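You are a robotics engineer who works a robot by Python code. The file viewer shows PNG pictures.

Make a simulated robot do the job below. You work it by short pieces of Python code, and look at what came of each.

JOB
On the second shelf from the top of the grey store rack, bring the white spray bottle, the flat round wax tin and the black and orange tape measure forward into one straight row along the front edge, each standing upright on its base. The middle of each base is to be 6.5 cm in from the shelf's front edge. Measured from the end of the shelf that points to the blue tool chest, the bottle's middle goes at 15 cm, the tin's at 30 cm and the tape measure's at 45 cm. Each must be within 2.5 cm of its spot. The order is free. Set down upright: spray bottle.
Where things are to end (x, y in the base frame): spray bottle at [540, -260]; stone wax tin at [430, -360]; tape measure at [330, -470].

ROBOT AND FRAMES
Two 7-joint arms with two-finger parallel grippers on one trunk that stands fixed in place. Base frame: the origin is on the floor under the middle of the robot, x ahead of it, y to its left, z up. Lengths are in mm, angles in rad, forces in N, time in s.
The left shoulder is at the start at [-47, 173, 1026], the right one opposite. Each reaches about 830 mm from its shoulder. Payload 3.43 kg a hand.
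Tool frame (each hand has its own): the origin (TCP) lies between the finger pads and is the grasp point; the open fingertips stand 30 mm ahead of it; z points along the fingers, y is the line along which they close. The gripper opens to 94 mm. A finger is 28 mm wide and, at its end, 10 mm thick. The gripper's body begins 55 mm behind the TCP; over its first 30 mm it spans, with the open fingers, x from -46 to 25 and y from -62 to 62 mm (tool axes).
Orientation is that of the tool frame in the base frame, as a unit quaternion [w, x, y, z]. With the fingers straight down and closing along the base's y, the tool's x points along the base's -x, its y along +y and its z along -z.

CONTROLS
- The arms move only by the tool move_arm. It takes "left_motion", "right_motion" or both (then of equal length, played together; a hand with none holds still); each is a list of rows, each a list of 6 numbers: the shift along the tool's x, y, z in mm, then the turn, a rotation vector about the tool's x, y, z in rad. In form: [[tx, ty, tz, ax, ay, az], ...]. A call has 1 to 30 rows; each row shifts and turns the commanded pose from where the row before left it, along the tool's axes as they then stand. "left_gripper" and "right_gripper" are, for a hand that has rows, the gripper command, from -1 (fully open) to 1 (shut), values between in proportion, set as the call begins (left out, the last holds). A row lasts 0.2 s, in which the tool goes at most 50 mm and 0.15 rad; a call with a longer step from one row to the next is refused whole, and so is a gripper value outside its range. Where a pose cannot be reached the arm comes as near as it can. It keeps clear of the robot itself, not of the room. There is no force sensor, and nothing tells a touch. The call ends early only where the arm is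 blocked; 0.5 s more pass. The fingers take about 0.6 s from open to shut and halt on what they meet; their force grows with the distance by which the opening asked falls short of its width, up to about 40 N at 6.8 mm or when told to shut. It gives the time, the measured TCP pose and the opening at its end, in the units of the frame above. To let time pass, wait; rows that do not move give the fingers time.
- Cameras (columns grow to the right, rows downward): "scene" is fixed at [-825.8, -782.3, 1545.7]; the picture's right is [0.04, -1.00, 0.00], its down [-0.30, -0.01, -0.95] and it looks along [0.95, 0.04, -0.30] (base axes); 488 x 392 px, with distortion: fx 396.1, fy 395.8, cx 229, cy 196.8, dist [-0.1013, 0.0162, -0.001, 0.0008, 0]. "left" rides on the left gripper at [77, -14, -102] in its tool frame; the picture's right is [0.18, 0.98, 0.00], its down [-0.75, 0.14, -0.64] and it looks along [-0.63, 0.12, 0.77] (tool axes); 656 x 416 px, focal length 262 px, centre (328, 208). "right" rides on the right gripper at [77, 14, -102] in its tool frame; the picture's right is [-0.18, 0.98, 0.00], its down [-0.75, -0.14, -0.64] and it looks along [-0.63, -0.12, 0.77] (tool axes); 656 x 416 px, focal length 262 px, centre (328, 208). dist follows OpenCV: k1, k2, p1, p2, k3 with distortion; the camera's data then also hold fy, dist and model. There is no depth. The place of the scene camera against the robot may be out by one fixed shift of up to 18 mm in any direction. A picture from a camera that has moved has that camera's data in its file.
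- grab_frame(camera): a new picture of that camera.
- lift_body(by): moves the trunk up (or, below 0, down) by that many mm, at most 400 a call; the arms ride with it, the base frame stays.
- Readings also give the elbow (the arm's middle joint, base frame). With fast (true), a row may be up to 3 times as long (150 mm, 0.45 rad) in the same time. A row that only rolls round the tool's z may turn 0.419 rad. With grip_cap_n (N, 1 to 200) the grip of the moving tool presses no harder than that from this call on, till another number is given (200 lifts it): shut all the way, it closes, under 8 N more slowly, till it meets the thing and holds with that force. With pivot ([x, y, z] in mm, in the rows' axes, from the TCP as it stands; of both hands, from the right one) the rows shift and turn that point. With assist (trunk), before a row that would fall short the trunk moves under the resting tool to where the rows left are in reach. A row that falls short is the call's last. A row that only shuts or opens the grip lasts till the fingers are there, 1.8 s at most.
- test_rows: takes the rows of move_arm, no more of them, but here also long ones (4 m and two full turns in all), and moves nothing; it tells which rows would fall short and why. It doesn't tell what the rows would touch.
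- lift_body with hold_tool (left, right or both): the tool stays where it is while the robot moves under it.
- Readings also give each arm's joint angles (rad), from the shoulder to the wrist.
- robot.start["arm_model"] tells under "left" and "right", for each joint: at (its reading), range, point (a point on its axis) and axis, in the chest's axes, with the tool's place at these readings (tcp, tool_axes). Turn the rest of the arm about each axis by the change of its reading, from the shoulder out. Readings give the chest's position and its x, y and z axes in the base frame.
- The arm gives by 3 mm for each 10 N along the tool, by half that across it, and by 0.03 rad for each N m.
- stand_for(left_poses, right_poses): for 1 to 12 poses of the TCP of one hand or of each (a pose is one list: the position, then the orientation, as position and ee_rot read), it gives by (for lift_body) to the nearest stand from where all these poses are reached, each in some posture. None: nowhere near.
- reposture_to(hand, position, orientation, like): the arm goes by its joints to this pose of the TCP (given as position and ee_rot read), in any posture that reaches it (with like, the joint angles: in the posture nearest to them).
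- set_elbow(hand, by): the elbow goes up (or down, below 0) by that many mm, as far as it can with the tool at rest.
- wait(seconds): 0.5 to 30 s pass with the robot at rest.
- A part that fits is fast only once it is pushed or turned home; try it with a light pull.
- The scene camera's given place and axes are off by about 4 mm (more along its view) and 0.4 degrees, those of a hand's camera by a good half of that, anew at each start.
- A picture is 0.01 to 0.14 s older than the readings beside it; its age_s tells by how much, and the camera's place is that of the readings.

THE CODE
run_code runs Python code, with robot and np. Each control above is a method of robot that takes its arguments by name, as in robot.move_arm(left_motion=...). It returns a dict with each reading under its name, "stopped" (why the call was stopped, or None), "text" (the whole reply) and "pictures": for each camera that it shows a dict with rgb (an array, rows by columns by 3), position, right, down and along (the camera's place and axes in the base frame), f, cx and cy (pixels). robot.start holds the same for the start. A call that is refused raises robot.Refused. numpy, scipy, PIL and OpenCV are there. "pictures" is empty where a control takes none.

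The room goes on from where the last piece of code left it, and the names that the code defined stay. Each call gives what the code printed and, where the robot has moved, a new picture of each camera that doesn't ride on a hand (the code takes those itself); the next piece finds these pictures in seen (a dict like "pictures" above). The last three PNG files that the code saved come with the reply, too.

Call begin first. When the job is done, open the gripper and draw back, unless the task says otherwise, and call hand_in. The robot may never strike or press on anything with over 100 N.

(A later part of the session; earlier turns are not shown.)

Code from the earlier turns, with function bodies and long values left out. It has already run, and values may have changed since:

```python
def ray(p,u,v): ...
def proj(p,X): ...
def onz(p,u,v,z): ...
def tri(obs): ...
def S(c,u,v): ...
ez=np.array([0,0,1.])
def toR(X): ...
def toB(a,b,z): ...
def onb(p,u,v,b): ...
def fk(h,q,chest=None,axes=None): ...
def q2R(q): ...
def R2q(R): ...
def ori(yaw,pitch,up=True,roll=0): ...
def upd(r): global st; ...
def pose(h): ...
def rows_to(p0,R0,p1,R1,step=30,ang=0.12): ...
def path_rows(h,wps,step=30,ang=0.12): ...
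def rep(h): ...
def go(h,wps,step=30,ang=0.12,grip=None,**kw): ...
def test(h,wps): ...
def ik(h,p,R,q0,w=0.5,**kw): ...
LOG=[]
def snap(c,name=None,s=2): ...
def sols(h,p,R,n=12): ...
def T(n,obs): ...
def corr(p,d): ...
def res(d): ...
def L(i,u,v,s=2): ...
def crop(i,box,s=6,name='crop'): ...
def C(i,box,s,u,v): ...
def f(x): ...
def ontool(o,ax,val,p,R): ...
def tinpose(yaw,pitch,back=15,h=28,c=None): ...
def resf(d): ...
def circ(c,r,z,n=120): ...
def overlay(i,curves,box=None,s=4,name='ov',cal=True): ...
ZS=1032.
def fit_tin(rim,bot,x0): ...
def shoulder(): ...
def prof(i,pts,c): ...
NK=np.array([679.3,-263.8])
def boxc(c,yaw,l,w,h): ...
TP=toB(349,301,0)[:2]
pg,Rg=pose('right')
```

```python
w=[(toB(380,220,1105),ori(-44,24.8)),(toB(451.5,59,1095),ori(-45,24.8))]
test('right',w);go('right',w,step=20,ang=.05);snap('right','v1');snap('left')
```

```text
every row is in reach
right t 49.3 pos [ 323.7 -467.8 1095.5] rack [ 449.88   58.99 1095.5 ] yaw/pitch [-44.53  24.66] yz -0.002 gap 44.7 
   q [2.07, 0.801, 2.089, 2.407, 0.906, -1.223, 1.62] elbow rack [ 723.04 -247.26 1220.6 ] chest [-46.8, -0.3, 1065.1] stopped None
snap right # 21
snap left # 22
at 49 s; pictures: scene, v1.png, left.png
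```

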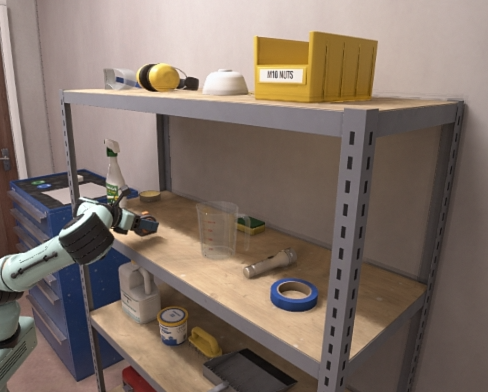

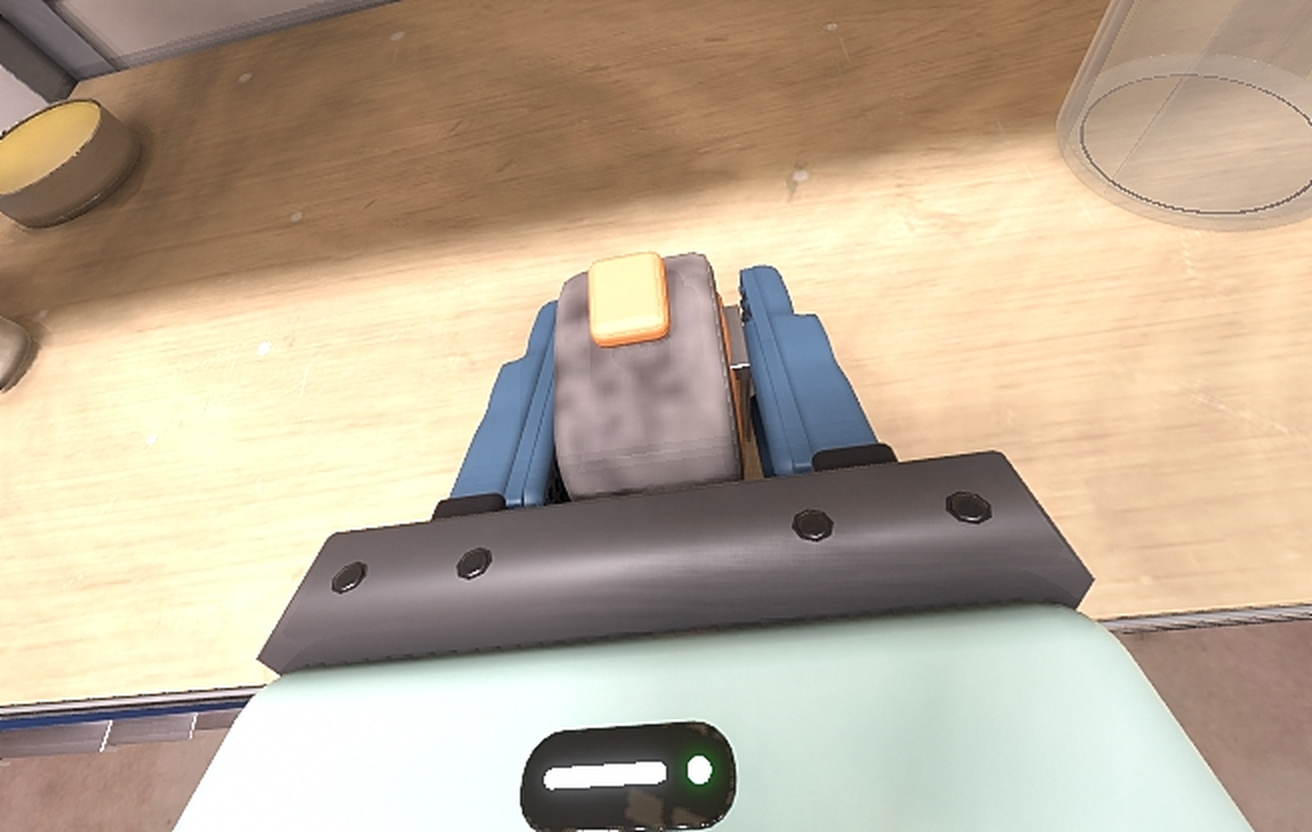

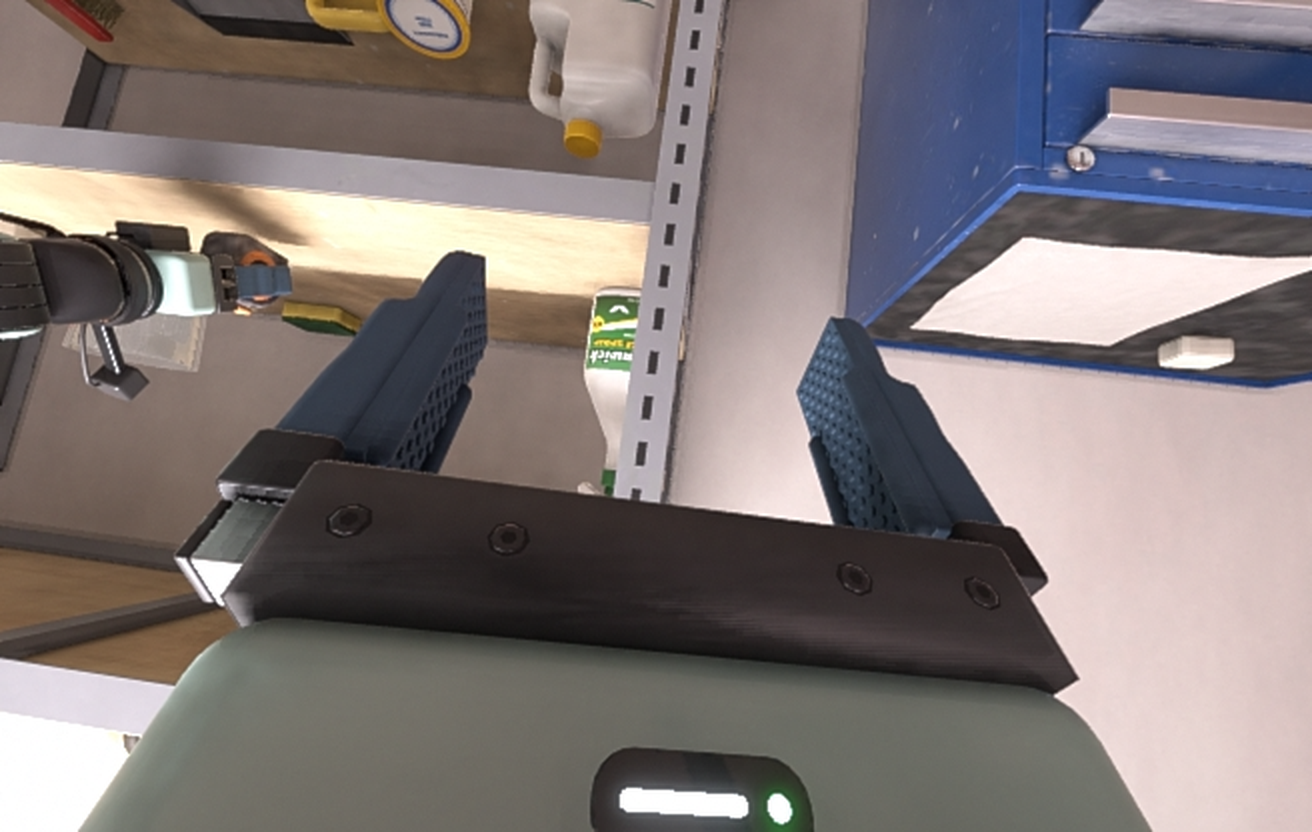

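```python
p21,R21=pose('right')
for uv in [(188,228),(188,248),(118,222),(210,255),(290,266),(290,293),(60,222)]:
    print(uv,ontool((LOG[22],uv[0]/2-.25,uv[1]/2-.25),1,-18 if uv[0]<200 else -25,p21,R21))
go('right',[(toB(451.5,59,1076),ori(-45,24.8))],step=8)
go('right',[(toB(451.5,59,1067.8),ori(-45,24.8))],step=3)
snap('right','v1');snap('left');crop(len(LOG)-1,(20,80,200,200),6,'left')
```

```text
(188, 228) [-45.4  -18.   -63.36]
(188, 248) [-28.7  -18.   -66.16]
(118, 222) [ -45.9   -18.   -119.63]
(210, 255) [-23.76 -25.   -53.08]
(290, 266) [-14.47 -25.    39.7 ]
(290, 293) [ 13.71 -25.    35.85]
(60, 222) [ -42.91  -18.   -157.67]
right t 50.3 pos [ 321.6 -469.9 1075.8] rack [ 452.85   58.99 1075.8 ] yaw/pitch [-45.    24.63] yz -0.002 gap 44.7 
   q [2.046, 0.813, 2.014, 2.435, 0.834, -1.236, 1.67] elbow rack [ 728.63 -240.26 1211.4 ] chest [-47.1, -0.3, 1065.1] stopped None
right t 51.2 pos [ 322.5 -468.5 1069.5] rack [ 451.23   58.64 1069.5 ] yaw/pitch [-45.21  24.92] yz 0.005 gap 44.7 
   q [2.032, 0.813, 1.984, 2.44, 0.815, -1.241, 1.681] elbow rack [ 724.45 -234.25 1208.6 ] chest [-47.1, -0.3, 1065.1] stopped None
snap right # 23
snap left # 24
at 51 s; pictures: scene, v1.png, left.png
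```

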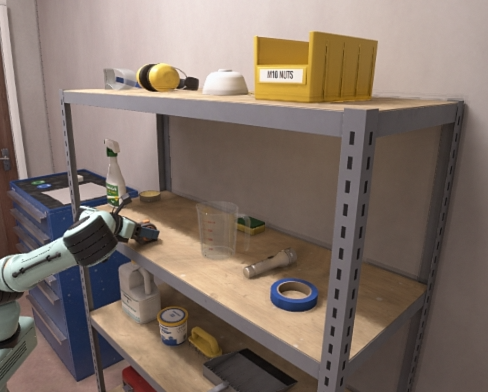

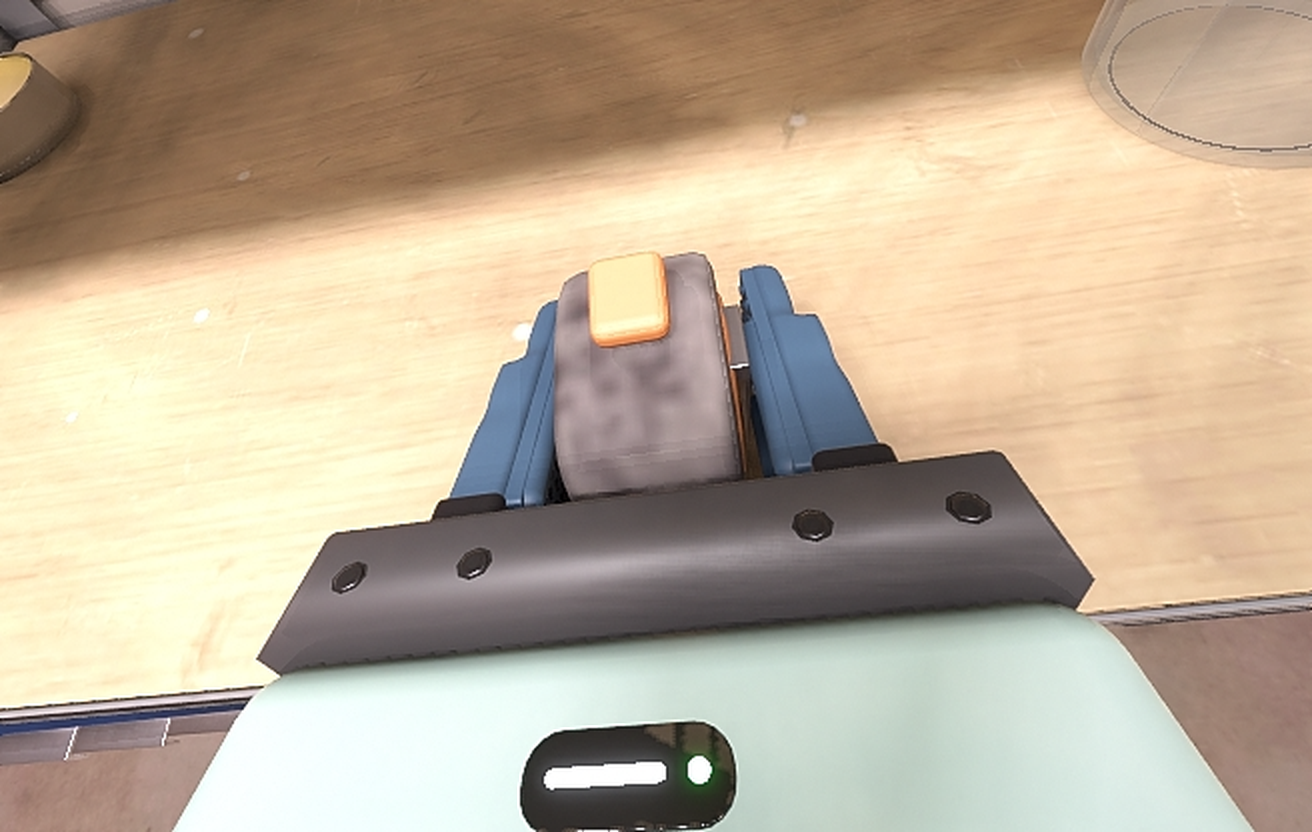

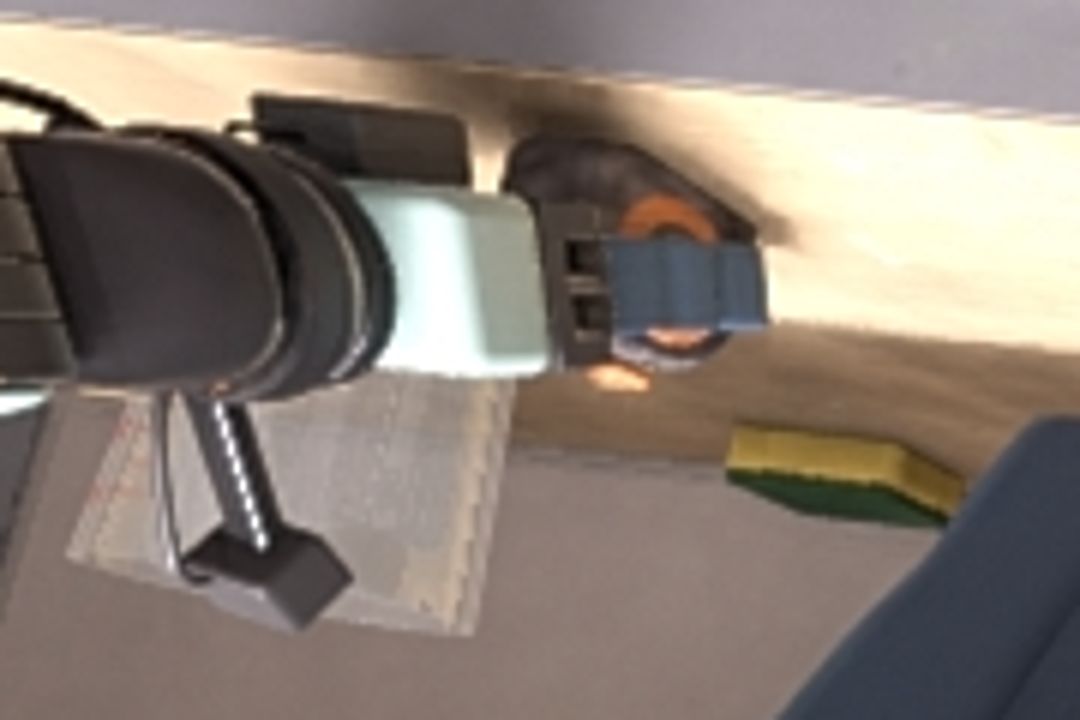

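```python
p,R=pose('right');go('right',[(p+[0,0,-1.5],None)])
upd(robot.move_arm(right_motion=[[0]*6],right_gripper=-0.15));upd(robot.move_arm(right_motion=[[0]*6],right_gripper=-1));rep('right');snap('right','v1')
w=[(toB(451,35,1125),None),(toB(440,10,1180),ori(-40,25))]
test('right',w);go('right',w,step=15,ang=.05);snap('right','v2')
```

```text
right t 51.7 pos [ 322.4 -468.4 1069.4] rack [ 451.23   58.49 1069.4 ] yaw/pitch [-45.17  24.83] yz 0.004 gap 44.7 
   q [2.03, 0.815, 1.984, 2.442, 0.813, -1.241, 1.682] elbow rack [ 725.51 -234.74 1208.5 ] chest [-47.2, -0.1, 1065.1] stopped None
right t 52.8 pos [ 322.7 -470.1 1066.6] rack [ 452.22   59.91 1066.6 ] yaw/pitch [-44.82  25.21] yz -0.005 gap 93.6 
   q [2.03, 0.819, 1.981, 2.44, 0.815, -1.237, 1.684] elbow rack [ 727.64 -231.63 1209.6 ] chest [-47.2, -0.1, 1065.1] stopped None
snap right # 25
every row is in reach
right t 56.0 pos [ 294.9 -423.2 1181. ] rack [ 438.71    7.09 1181.  ] yaw/pitch [-40.42  25.1 ] yz 0.006 gap 93.6 
   q [1.925, 0.955, 2.477, 2.363, 1.194, -1.534, 1.297] elbow rack [ 736.12 -227.11 1178.8 ] chest [-51.8, 0.5, 1061.7] stopped None
snap right # 26
at 56 s; pictures: scene, v1.png, v2.png
```

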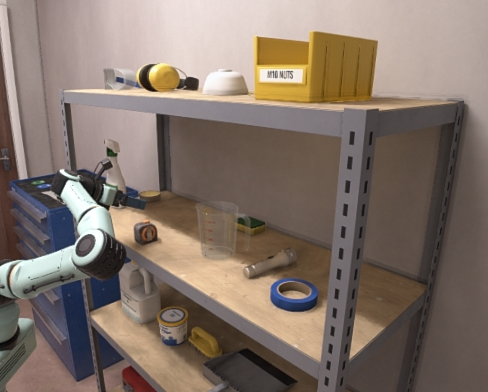

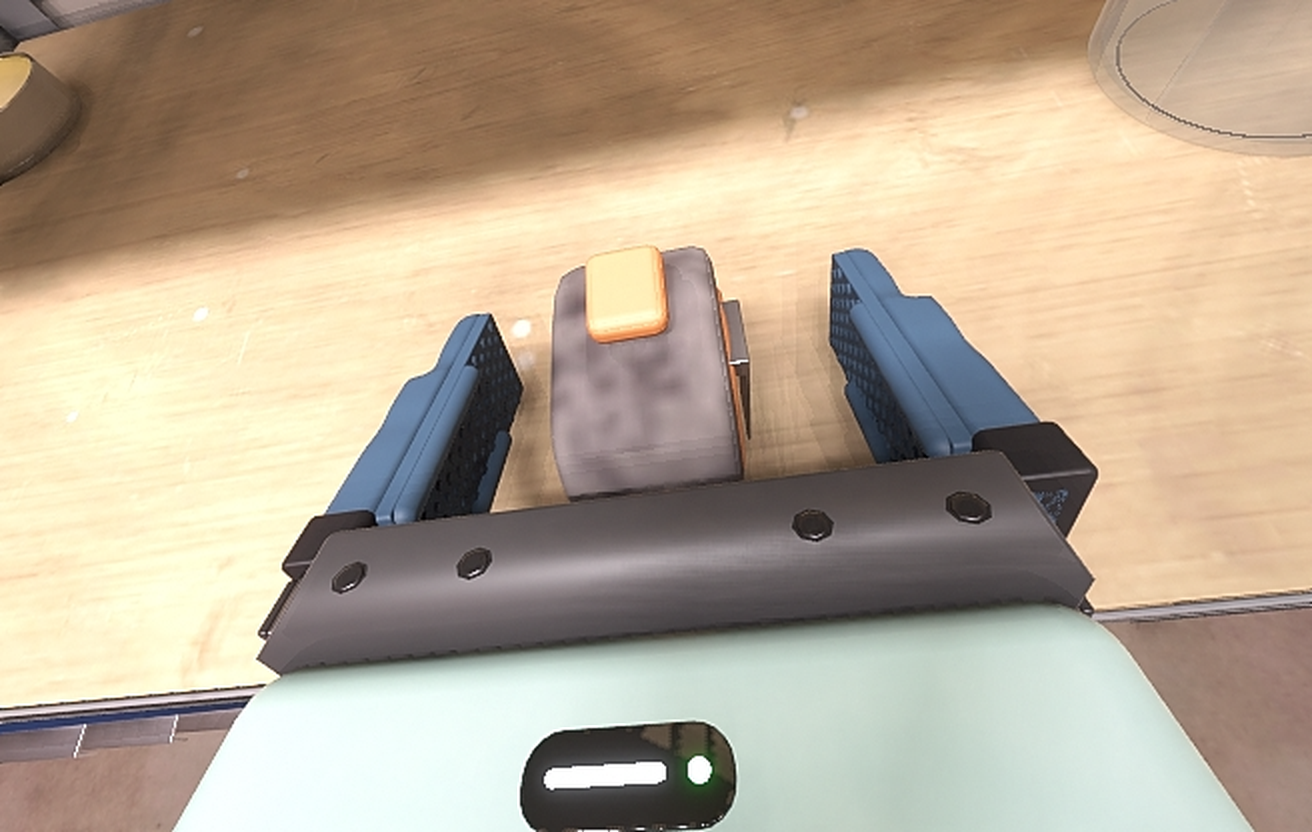

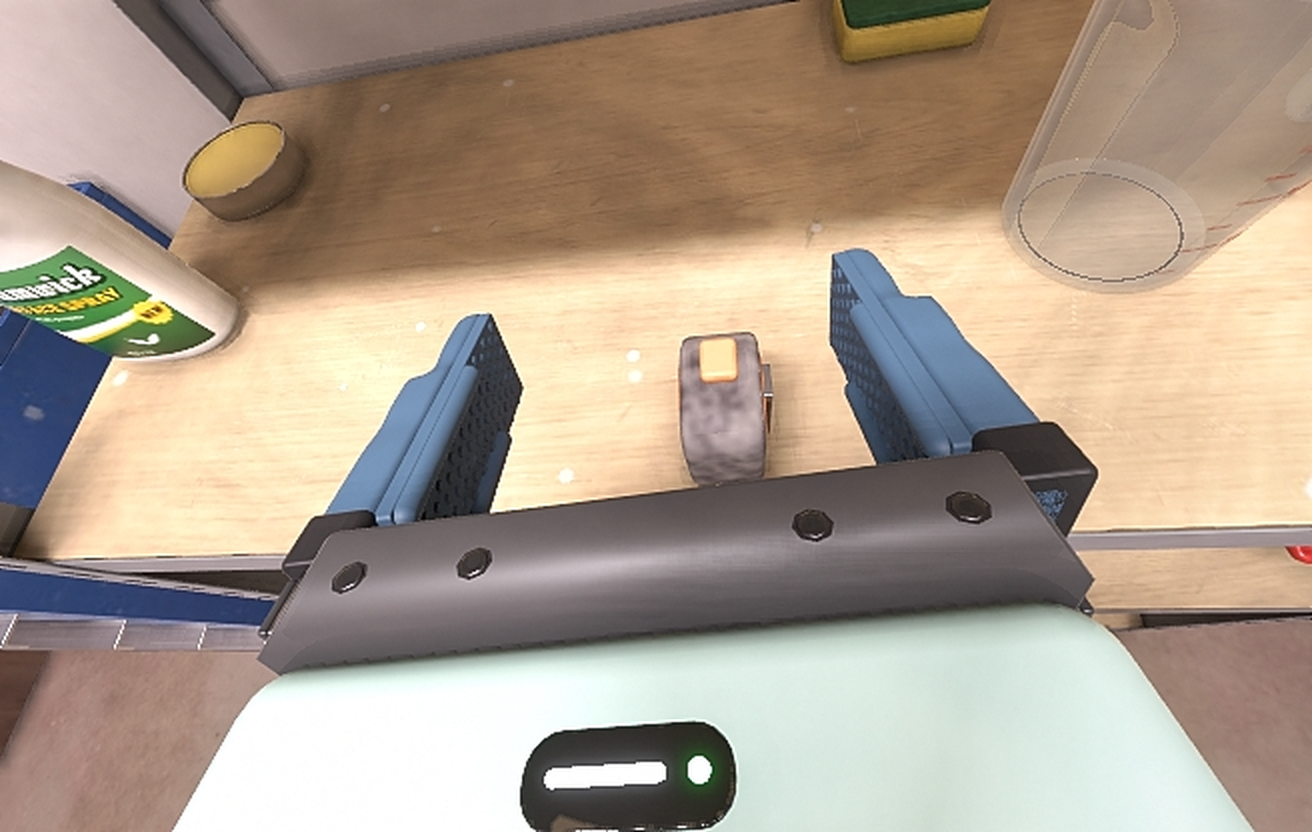

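```python
print('tape button',toR(onz(*L(26,717,357),1101)))
go('right',[(toB(330,70,1230),ori(-12,8))],step=25,ang=.07)
upd(robot.set_elbow(hand='right',by=110));rep('right')
w=[tinpose(25,0,120,190,NK)]
test('right',w+[tinpose(25,0,8,186,NK)])
go('right',w,step=20,ang=.06);snap('right')
```

```text
tape button [ 449.4    63.16 1101.  ]
right t 58.8 pos [ 416.  -392.4 1230.7] rack [ 331.3    70.94 1230.7 ] yaw/pitch [-12.07   8.03] yz 0.006 gap 93.6 
   q [1.669, 1.063, 2.272, 2.155, 0.946, -0.998, 1.0] elbow rack [ 705.43 -166.44 1131.  ] chest [-52.2, 0.5, 1061.7] stopped None
right t 60.2 pos [ 416.  -391.7 1229.7] rack [ 330.81   70.44 1229.7 ] yaw/pitch [-12.14   8.04] yz 0.005 gap 93.6 
   q [2.005, 0.738, 2.215, 2.166, 0.888, -0.637, 1.377] elbow rack [ 706.56 -234.04 1236.1 ] chest [-48.4, -0.4, 1063.3] stopped None
every row is in reach
right t 63.1 pos [ 571.5 -313.8 1223. ] rack [ 165.77  125.32 1223.  ] yaw/pitch [25.16 -0.32] yz 0.001 gap 93.6 
   q [1.271, 0.681, 1.445, 1.564, 0.838, 0.239, 1.262] elbow rack [ 592.08 -134.26 1220.7 ] chest [-47.9, -0.2, 1063.3] stopped None
snap right # 27
at 63 s; pictures: scene, right.png
```

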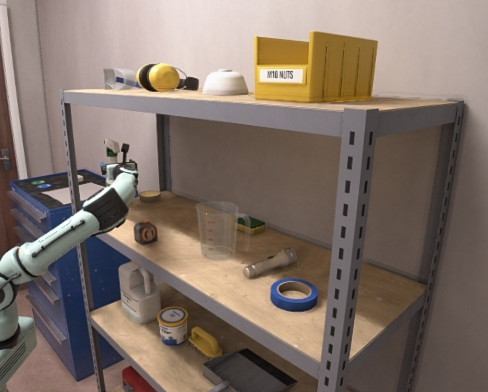

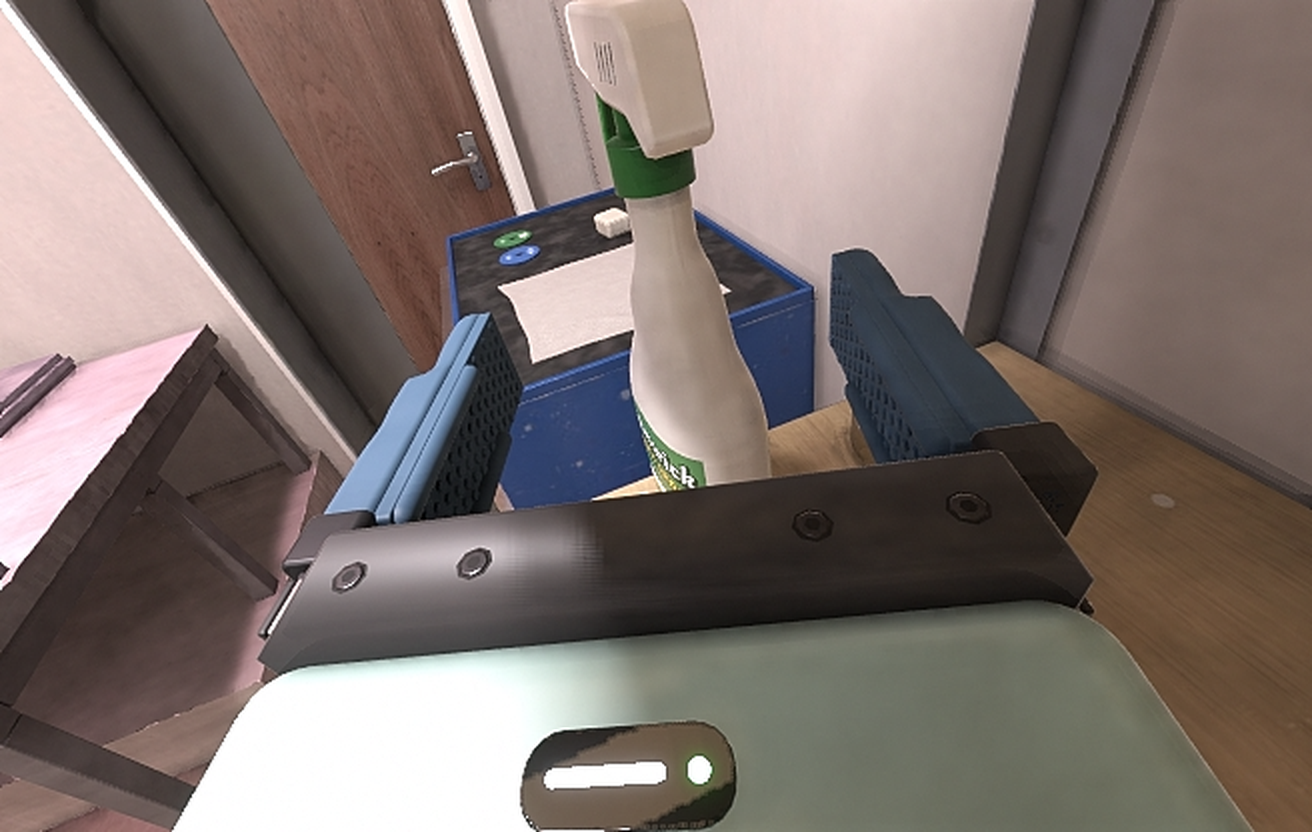

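```python
prof(27,[(609,160),(616,192),(628,200),(634,245),(631,290)],NK);prof(27,[(694,152),(695,180),(690,190),(698,238),(720,290)],NK)
go('right',[tinpose(26,0,55,187,NK)],step=12);snap('right')
i=len(LOG)-1
overlay(i,[circ(NK,13.5,ZS+h,60) for h in (178,190,202)]+[circ(NK,16.5,ZS+h,60) for h in (204,222)],(250,0,420,200),5,'c1')
```

```text
(609,160) h 219 off 15.6;  (616,192) h 206 off 15.6;  (628,200) h 202 off 11.5;  (634,245) h 183 off 13.0;  (631,290) h 163 off 18.7;
  (694,152) h 215 off -17.9;  (695,180) h 205 off -16.9;  (690,190) h 201 off -14.3;  (698,238) h 181 off -14.9;  (720,290) h 155 off -21.7;
right t 64.8 pos [ 630.4 -287.3 1219.8] rack [ 105.38  148.23 1219.8 ] yaw/pitch [25.83  0.16] yz -0.001 gap 93.6 
   q [0.946, 0.705, 1.183, 1.337, 0.787, 0.267, 1.344] elbow rack [ 528.58 -109.37 1219.6 ] chest [-47.9, -0.2, 1063.3] stopped None
snap right # 28
at 65 s; pictures: scene, right.png, c1.png
```

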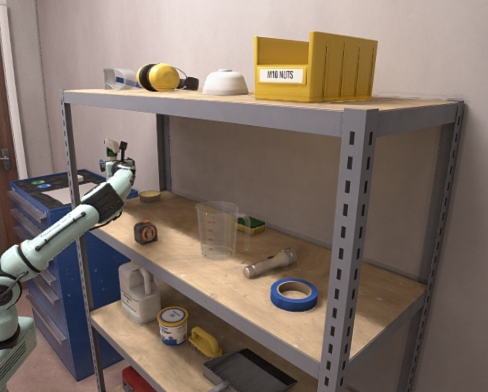

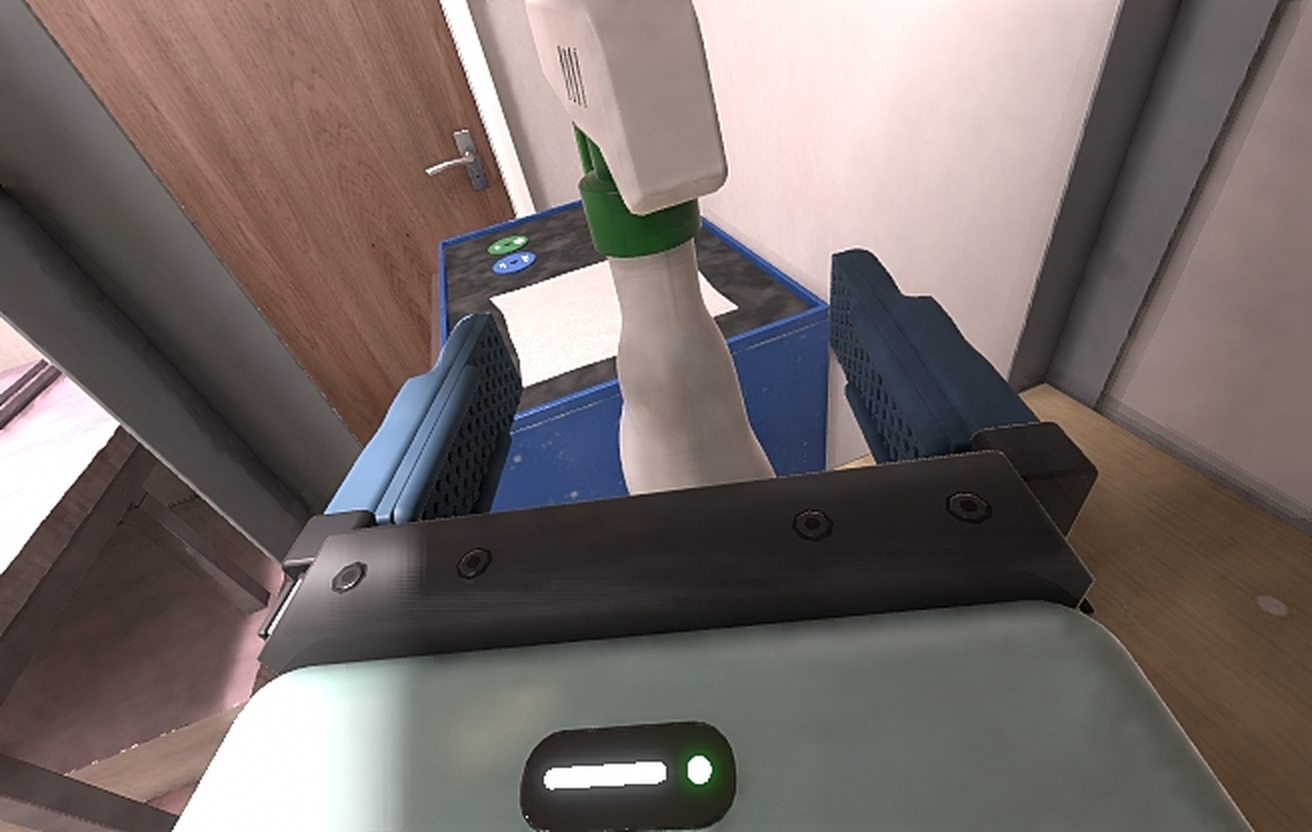

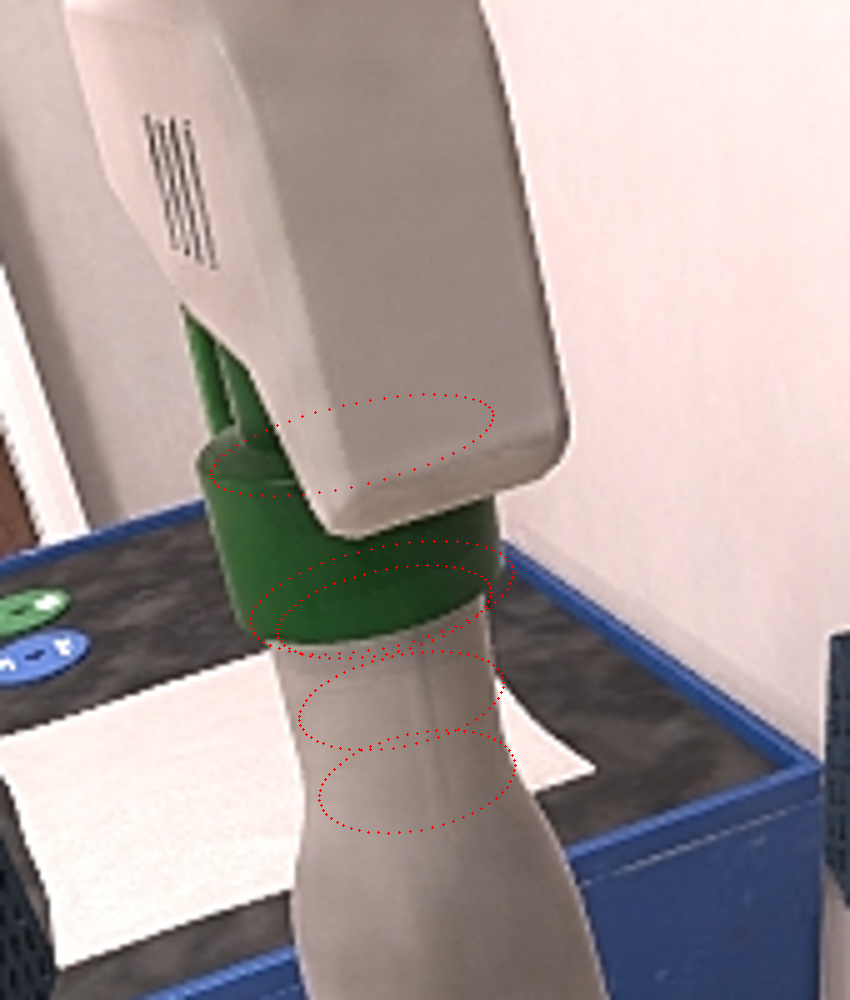

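```python
go('right',[tinpose(26,0,11,187.5,NK+[-0.2,0.4])],step=10);snap('right','v1')
upd(robot.move_arm(right_motion=[[0]*6],right_gripper=1,grip_cap_n=35));upd(robot.wait(seconds=0.5));rep('right');snap('right','v2')
pg,Rg=pose('right')
```

```text
right t 66.5 pos [ 668.6 -269.8 1219. ] rack [  66.    162.86 1219.  ] yaw/pitch [26.32  0.08] yz -0.000 gap 93.6 
   q [0.73, 0.747, 1.002, 1.147, 0.737, 0.314, 1.433] elbow rack [ 484.67 -107.04 1210.1 ] chest [-48.0, -0.3, 1063.3] stopped None
snap right # 29
right t 69.2 pos [ 668.7 -269.6 1219.2] rack [  65.78  162.79 1219.2 ] yaw/pitch [26.4   0.22] yz -0.002 gap 31.6 
   q [0.728, 0.749, 0.998, 1.143, 0.737, 0.318, 1.435] elbow rack [ 484.67 -107.04 1210.1 ] chest [-48.0, -0.1, 1063.3] stopped None
snap right # 30
at 69 s; pictures: scene, v1.png, v2.png
```

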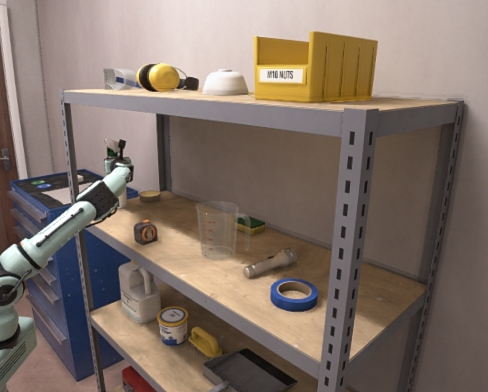

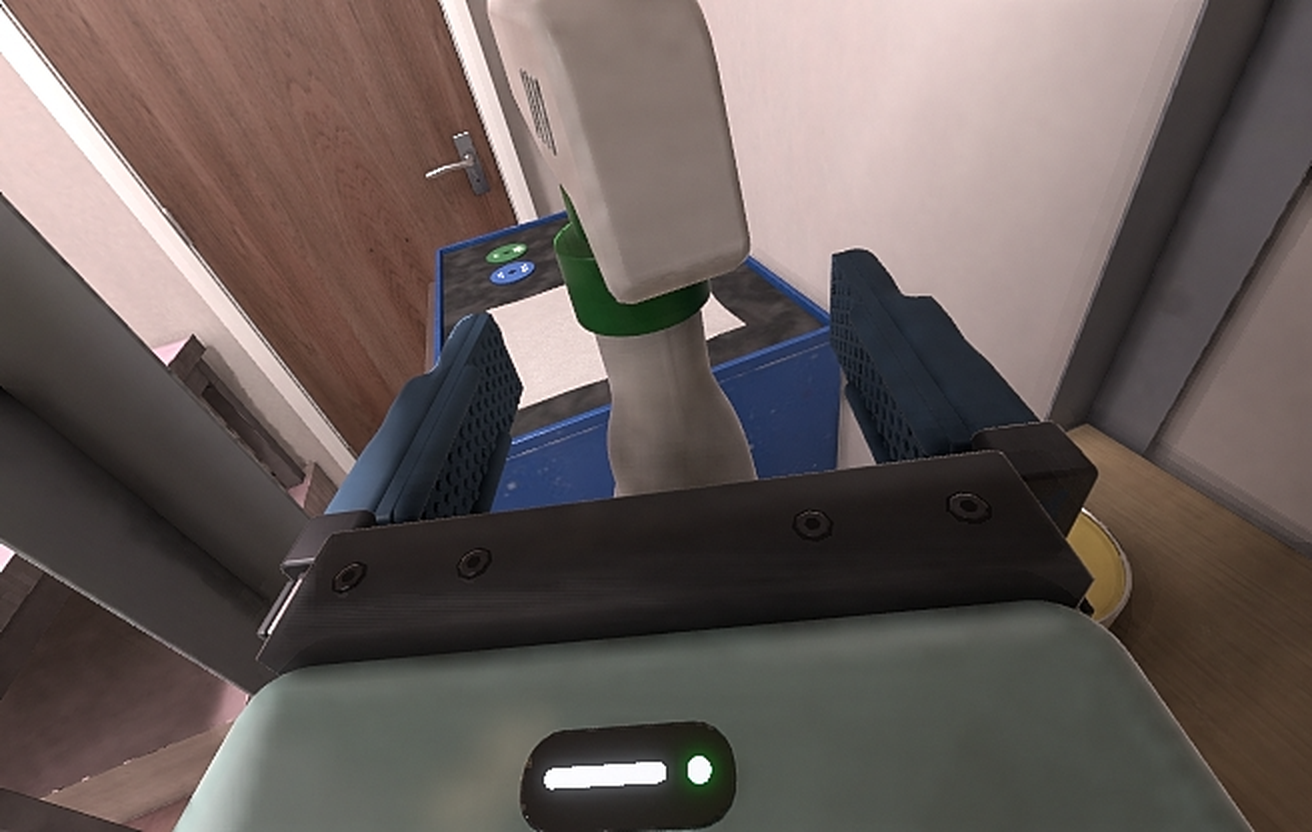

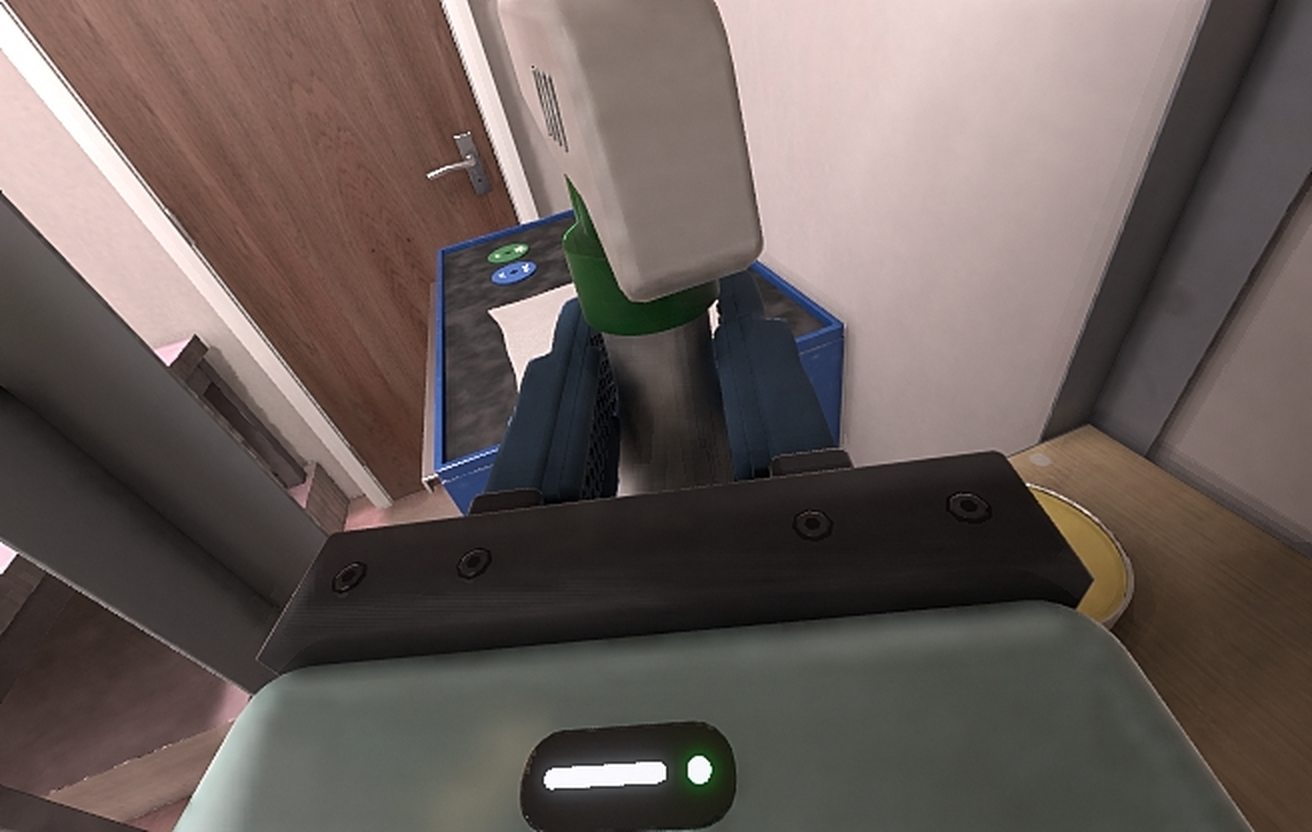

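```python
go('right',[(pg+[0,0,18],Rg)],step=4);snap('right','v1');snap('left')
i=len(LOG)-1;crop(i,(230,100,350,260),6,'left')
```

```text
right t 71.5 pos [ 667.5 -270.1 1236.5] rack [  66.99  162.3  1236.5 ] yaw/pitch [25.89 -0.17] yz -0.007 gap 31.6 
   q [0.703, 0.712, 0.967, 1.126, 0.74, 0.323, 1.478] elbow rack [ 479.72 -108.74 1223.7 ] chest [-48.2, 0.8, 1065.1] stopped None
snap right # 31
snap left # 32
at 72 s; pictures: scene, v1.png, left.png
```

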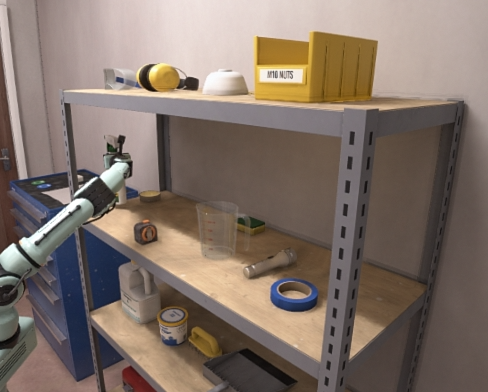

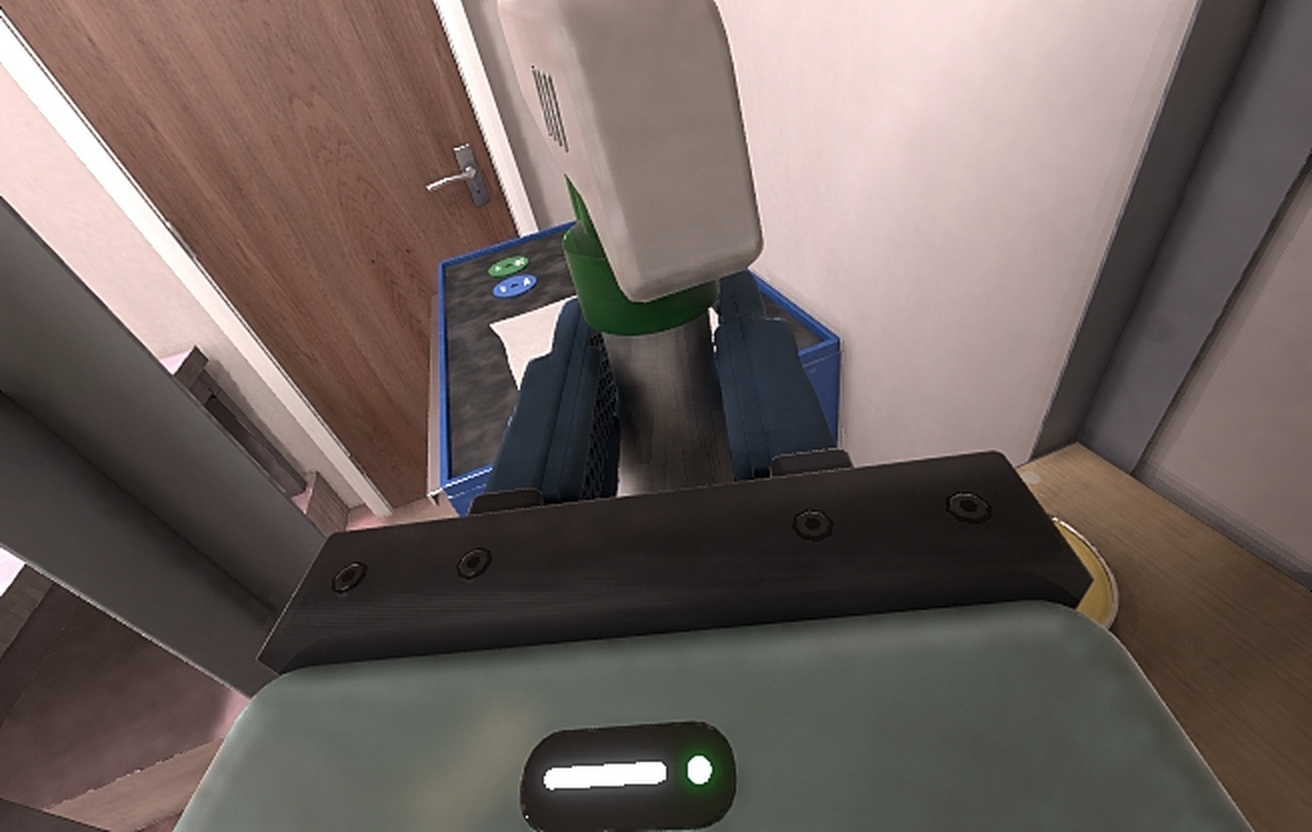

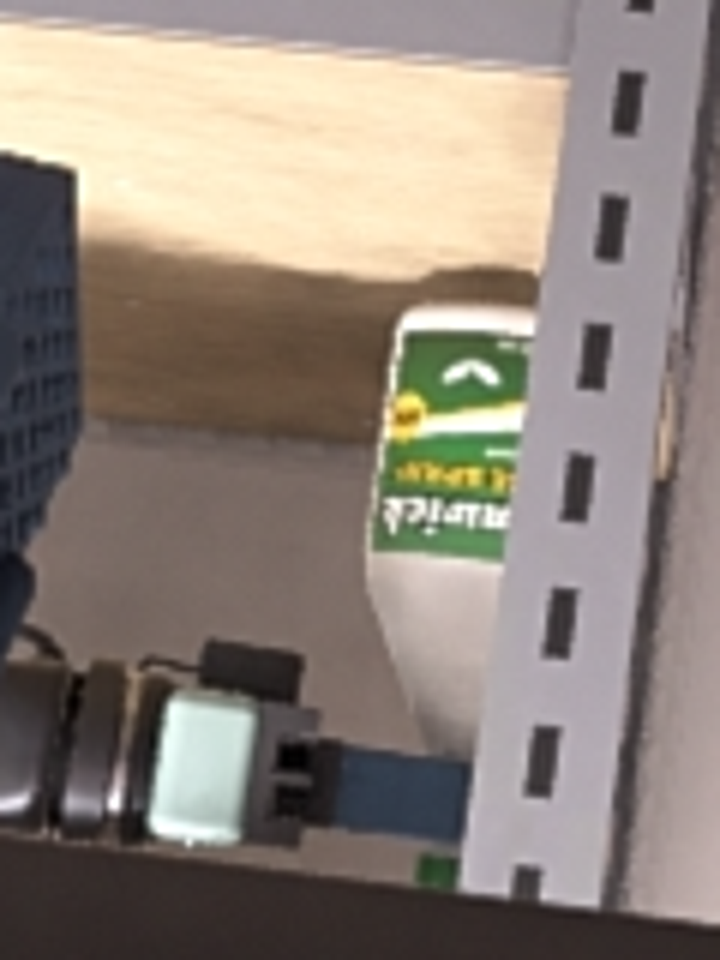

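```python
TMP=toB(340,265,0)[:2]
def botpose(c,yaw,dh): return tinpose(yaw,0.2,11,187.2+dh,c)
w=[botpose(toB(200,190,0)[:2],10,20),botpose(TMP,-10,18)]
test('right',w);go('right',w,step=15,ang=.04);snap('right','v1');snap('left')
```

```text
every row is in reach
right t 76.9 pos [ 537.4 -533.6 1239. ] rack [ 345.3   256.63 1239.  ] yaw/pitch [-9.74  0.39] yz 0.003 gap 31.6 
   q [1.508, 0.721, 1.59, 1.443, 0.796, -0.133, 1.267] elbow rack [ 641.16 -150.24 1213.  ] chest [-48.5, 0.6, 1064.9] stopped None
snap right # 33
snap left # 34
at 77 s; pictures: scene, v1.png, left.png
```

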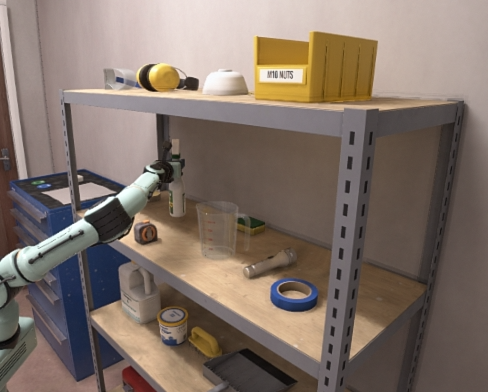

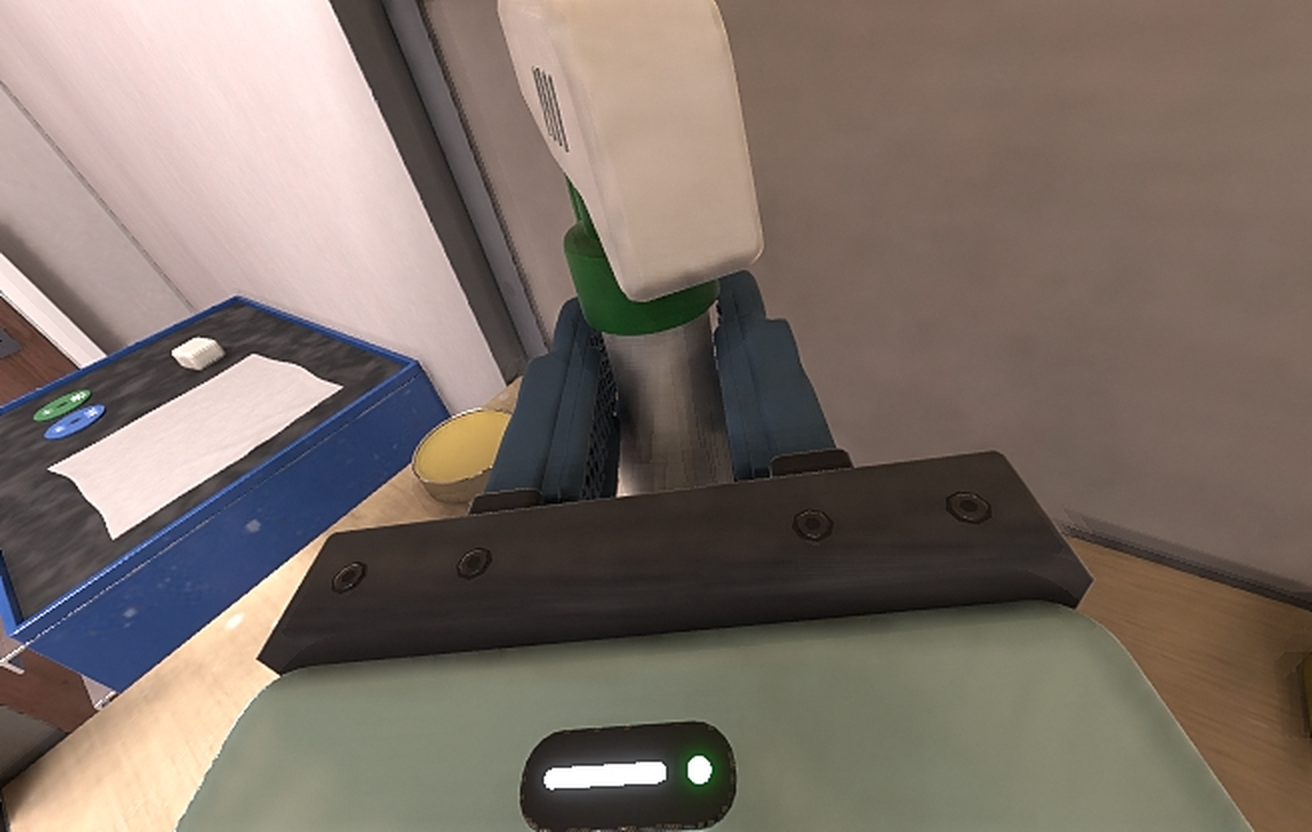

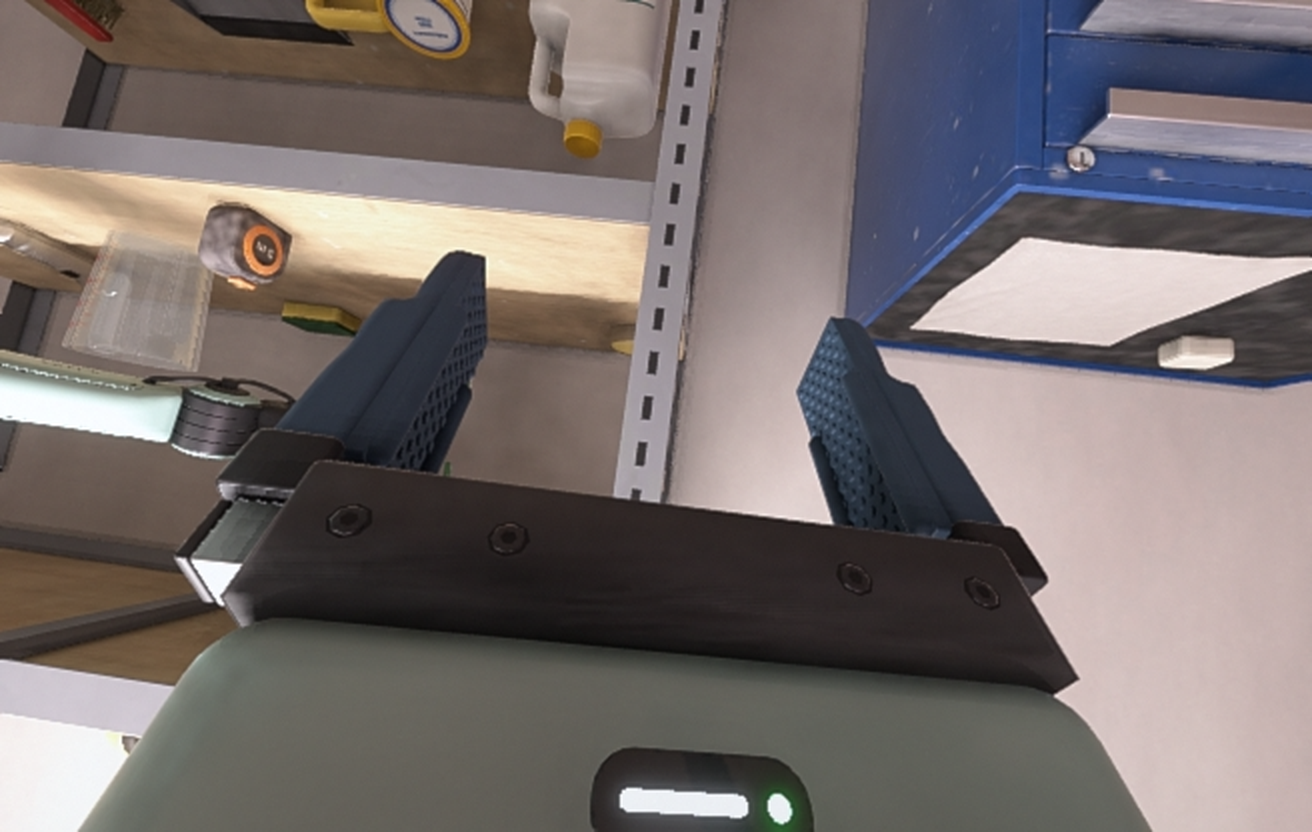

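```python
go('left',[([375,85,1225],ori(-76,48,False))],step=15,ang=.06)
go('right',[botpose(TMP,-10,5)],step=5)
go('right',[botpose(TMP,-10,-0.8)],step=2)
snap('right','v1');snap('left')
```

```text
left t 79.5 pos [ 373.1   85.7 1226.6] rack [  23.57 -297.46 1226.6 ] yaw/pitch [-76.36  47.77] yz -0.001 gap 94.0 
   q [-0.22, 0.03, -0.007, 1.613, 0.339, 1.218, -1.257] elbow rack [ 122.85 -664.73 1362.5 ] chest [-48.5, 0.5, 1064.9] stopped None
right t 80.5 pos [ 536.8 -531.9 1224.3] rack [ 344.53  255.   1224.3 ] yaw/pitch [-9.82  0.07] yz 0.002 gap 31.6 
   q [1.517, 0.798, 1.644, 1.48, 0.731, -0.178, 1.25] elbow rack [ 648.79 -144.3  1195.7 ] chest [-48.5, 0.4, 1064.9] stopped None
right t 81.7 pos [ 536.  -534.  1218.9] rack [ 346.58  255.92 1218.9 ] yaw/pitch [-10.3    0.07] yz 0.002 gap 31.6 
   q [1.517, 0.819, 1.653, 1.487, 0.714, -0.194, 1.246] elbow rack [ 651.13 -145.79 1186.3 ] chest [-48.6, 0.7, 1064.9] stopped None
snap right # 35
snap left # 36
at 82 s; pictures: scene, v1.png, left.png
```

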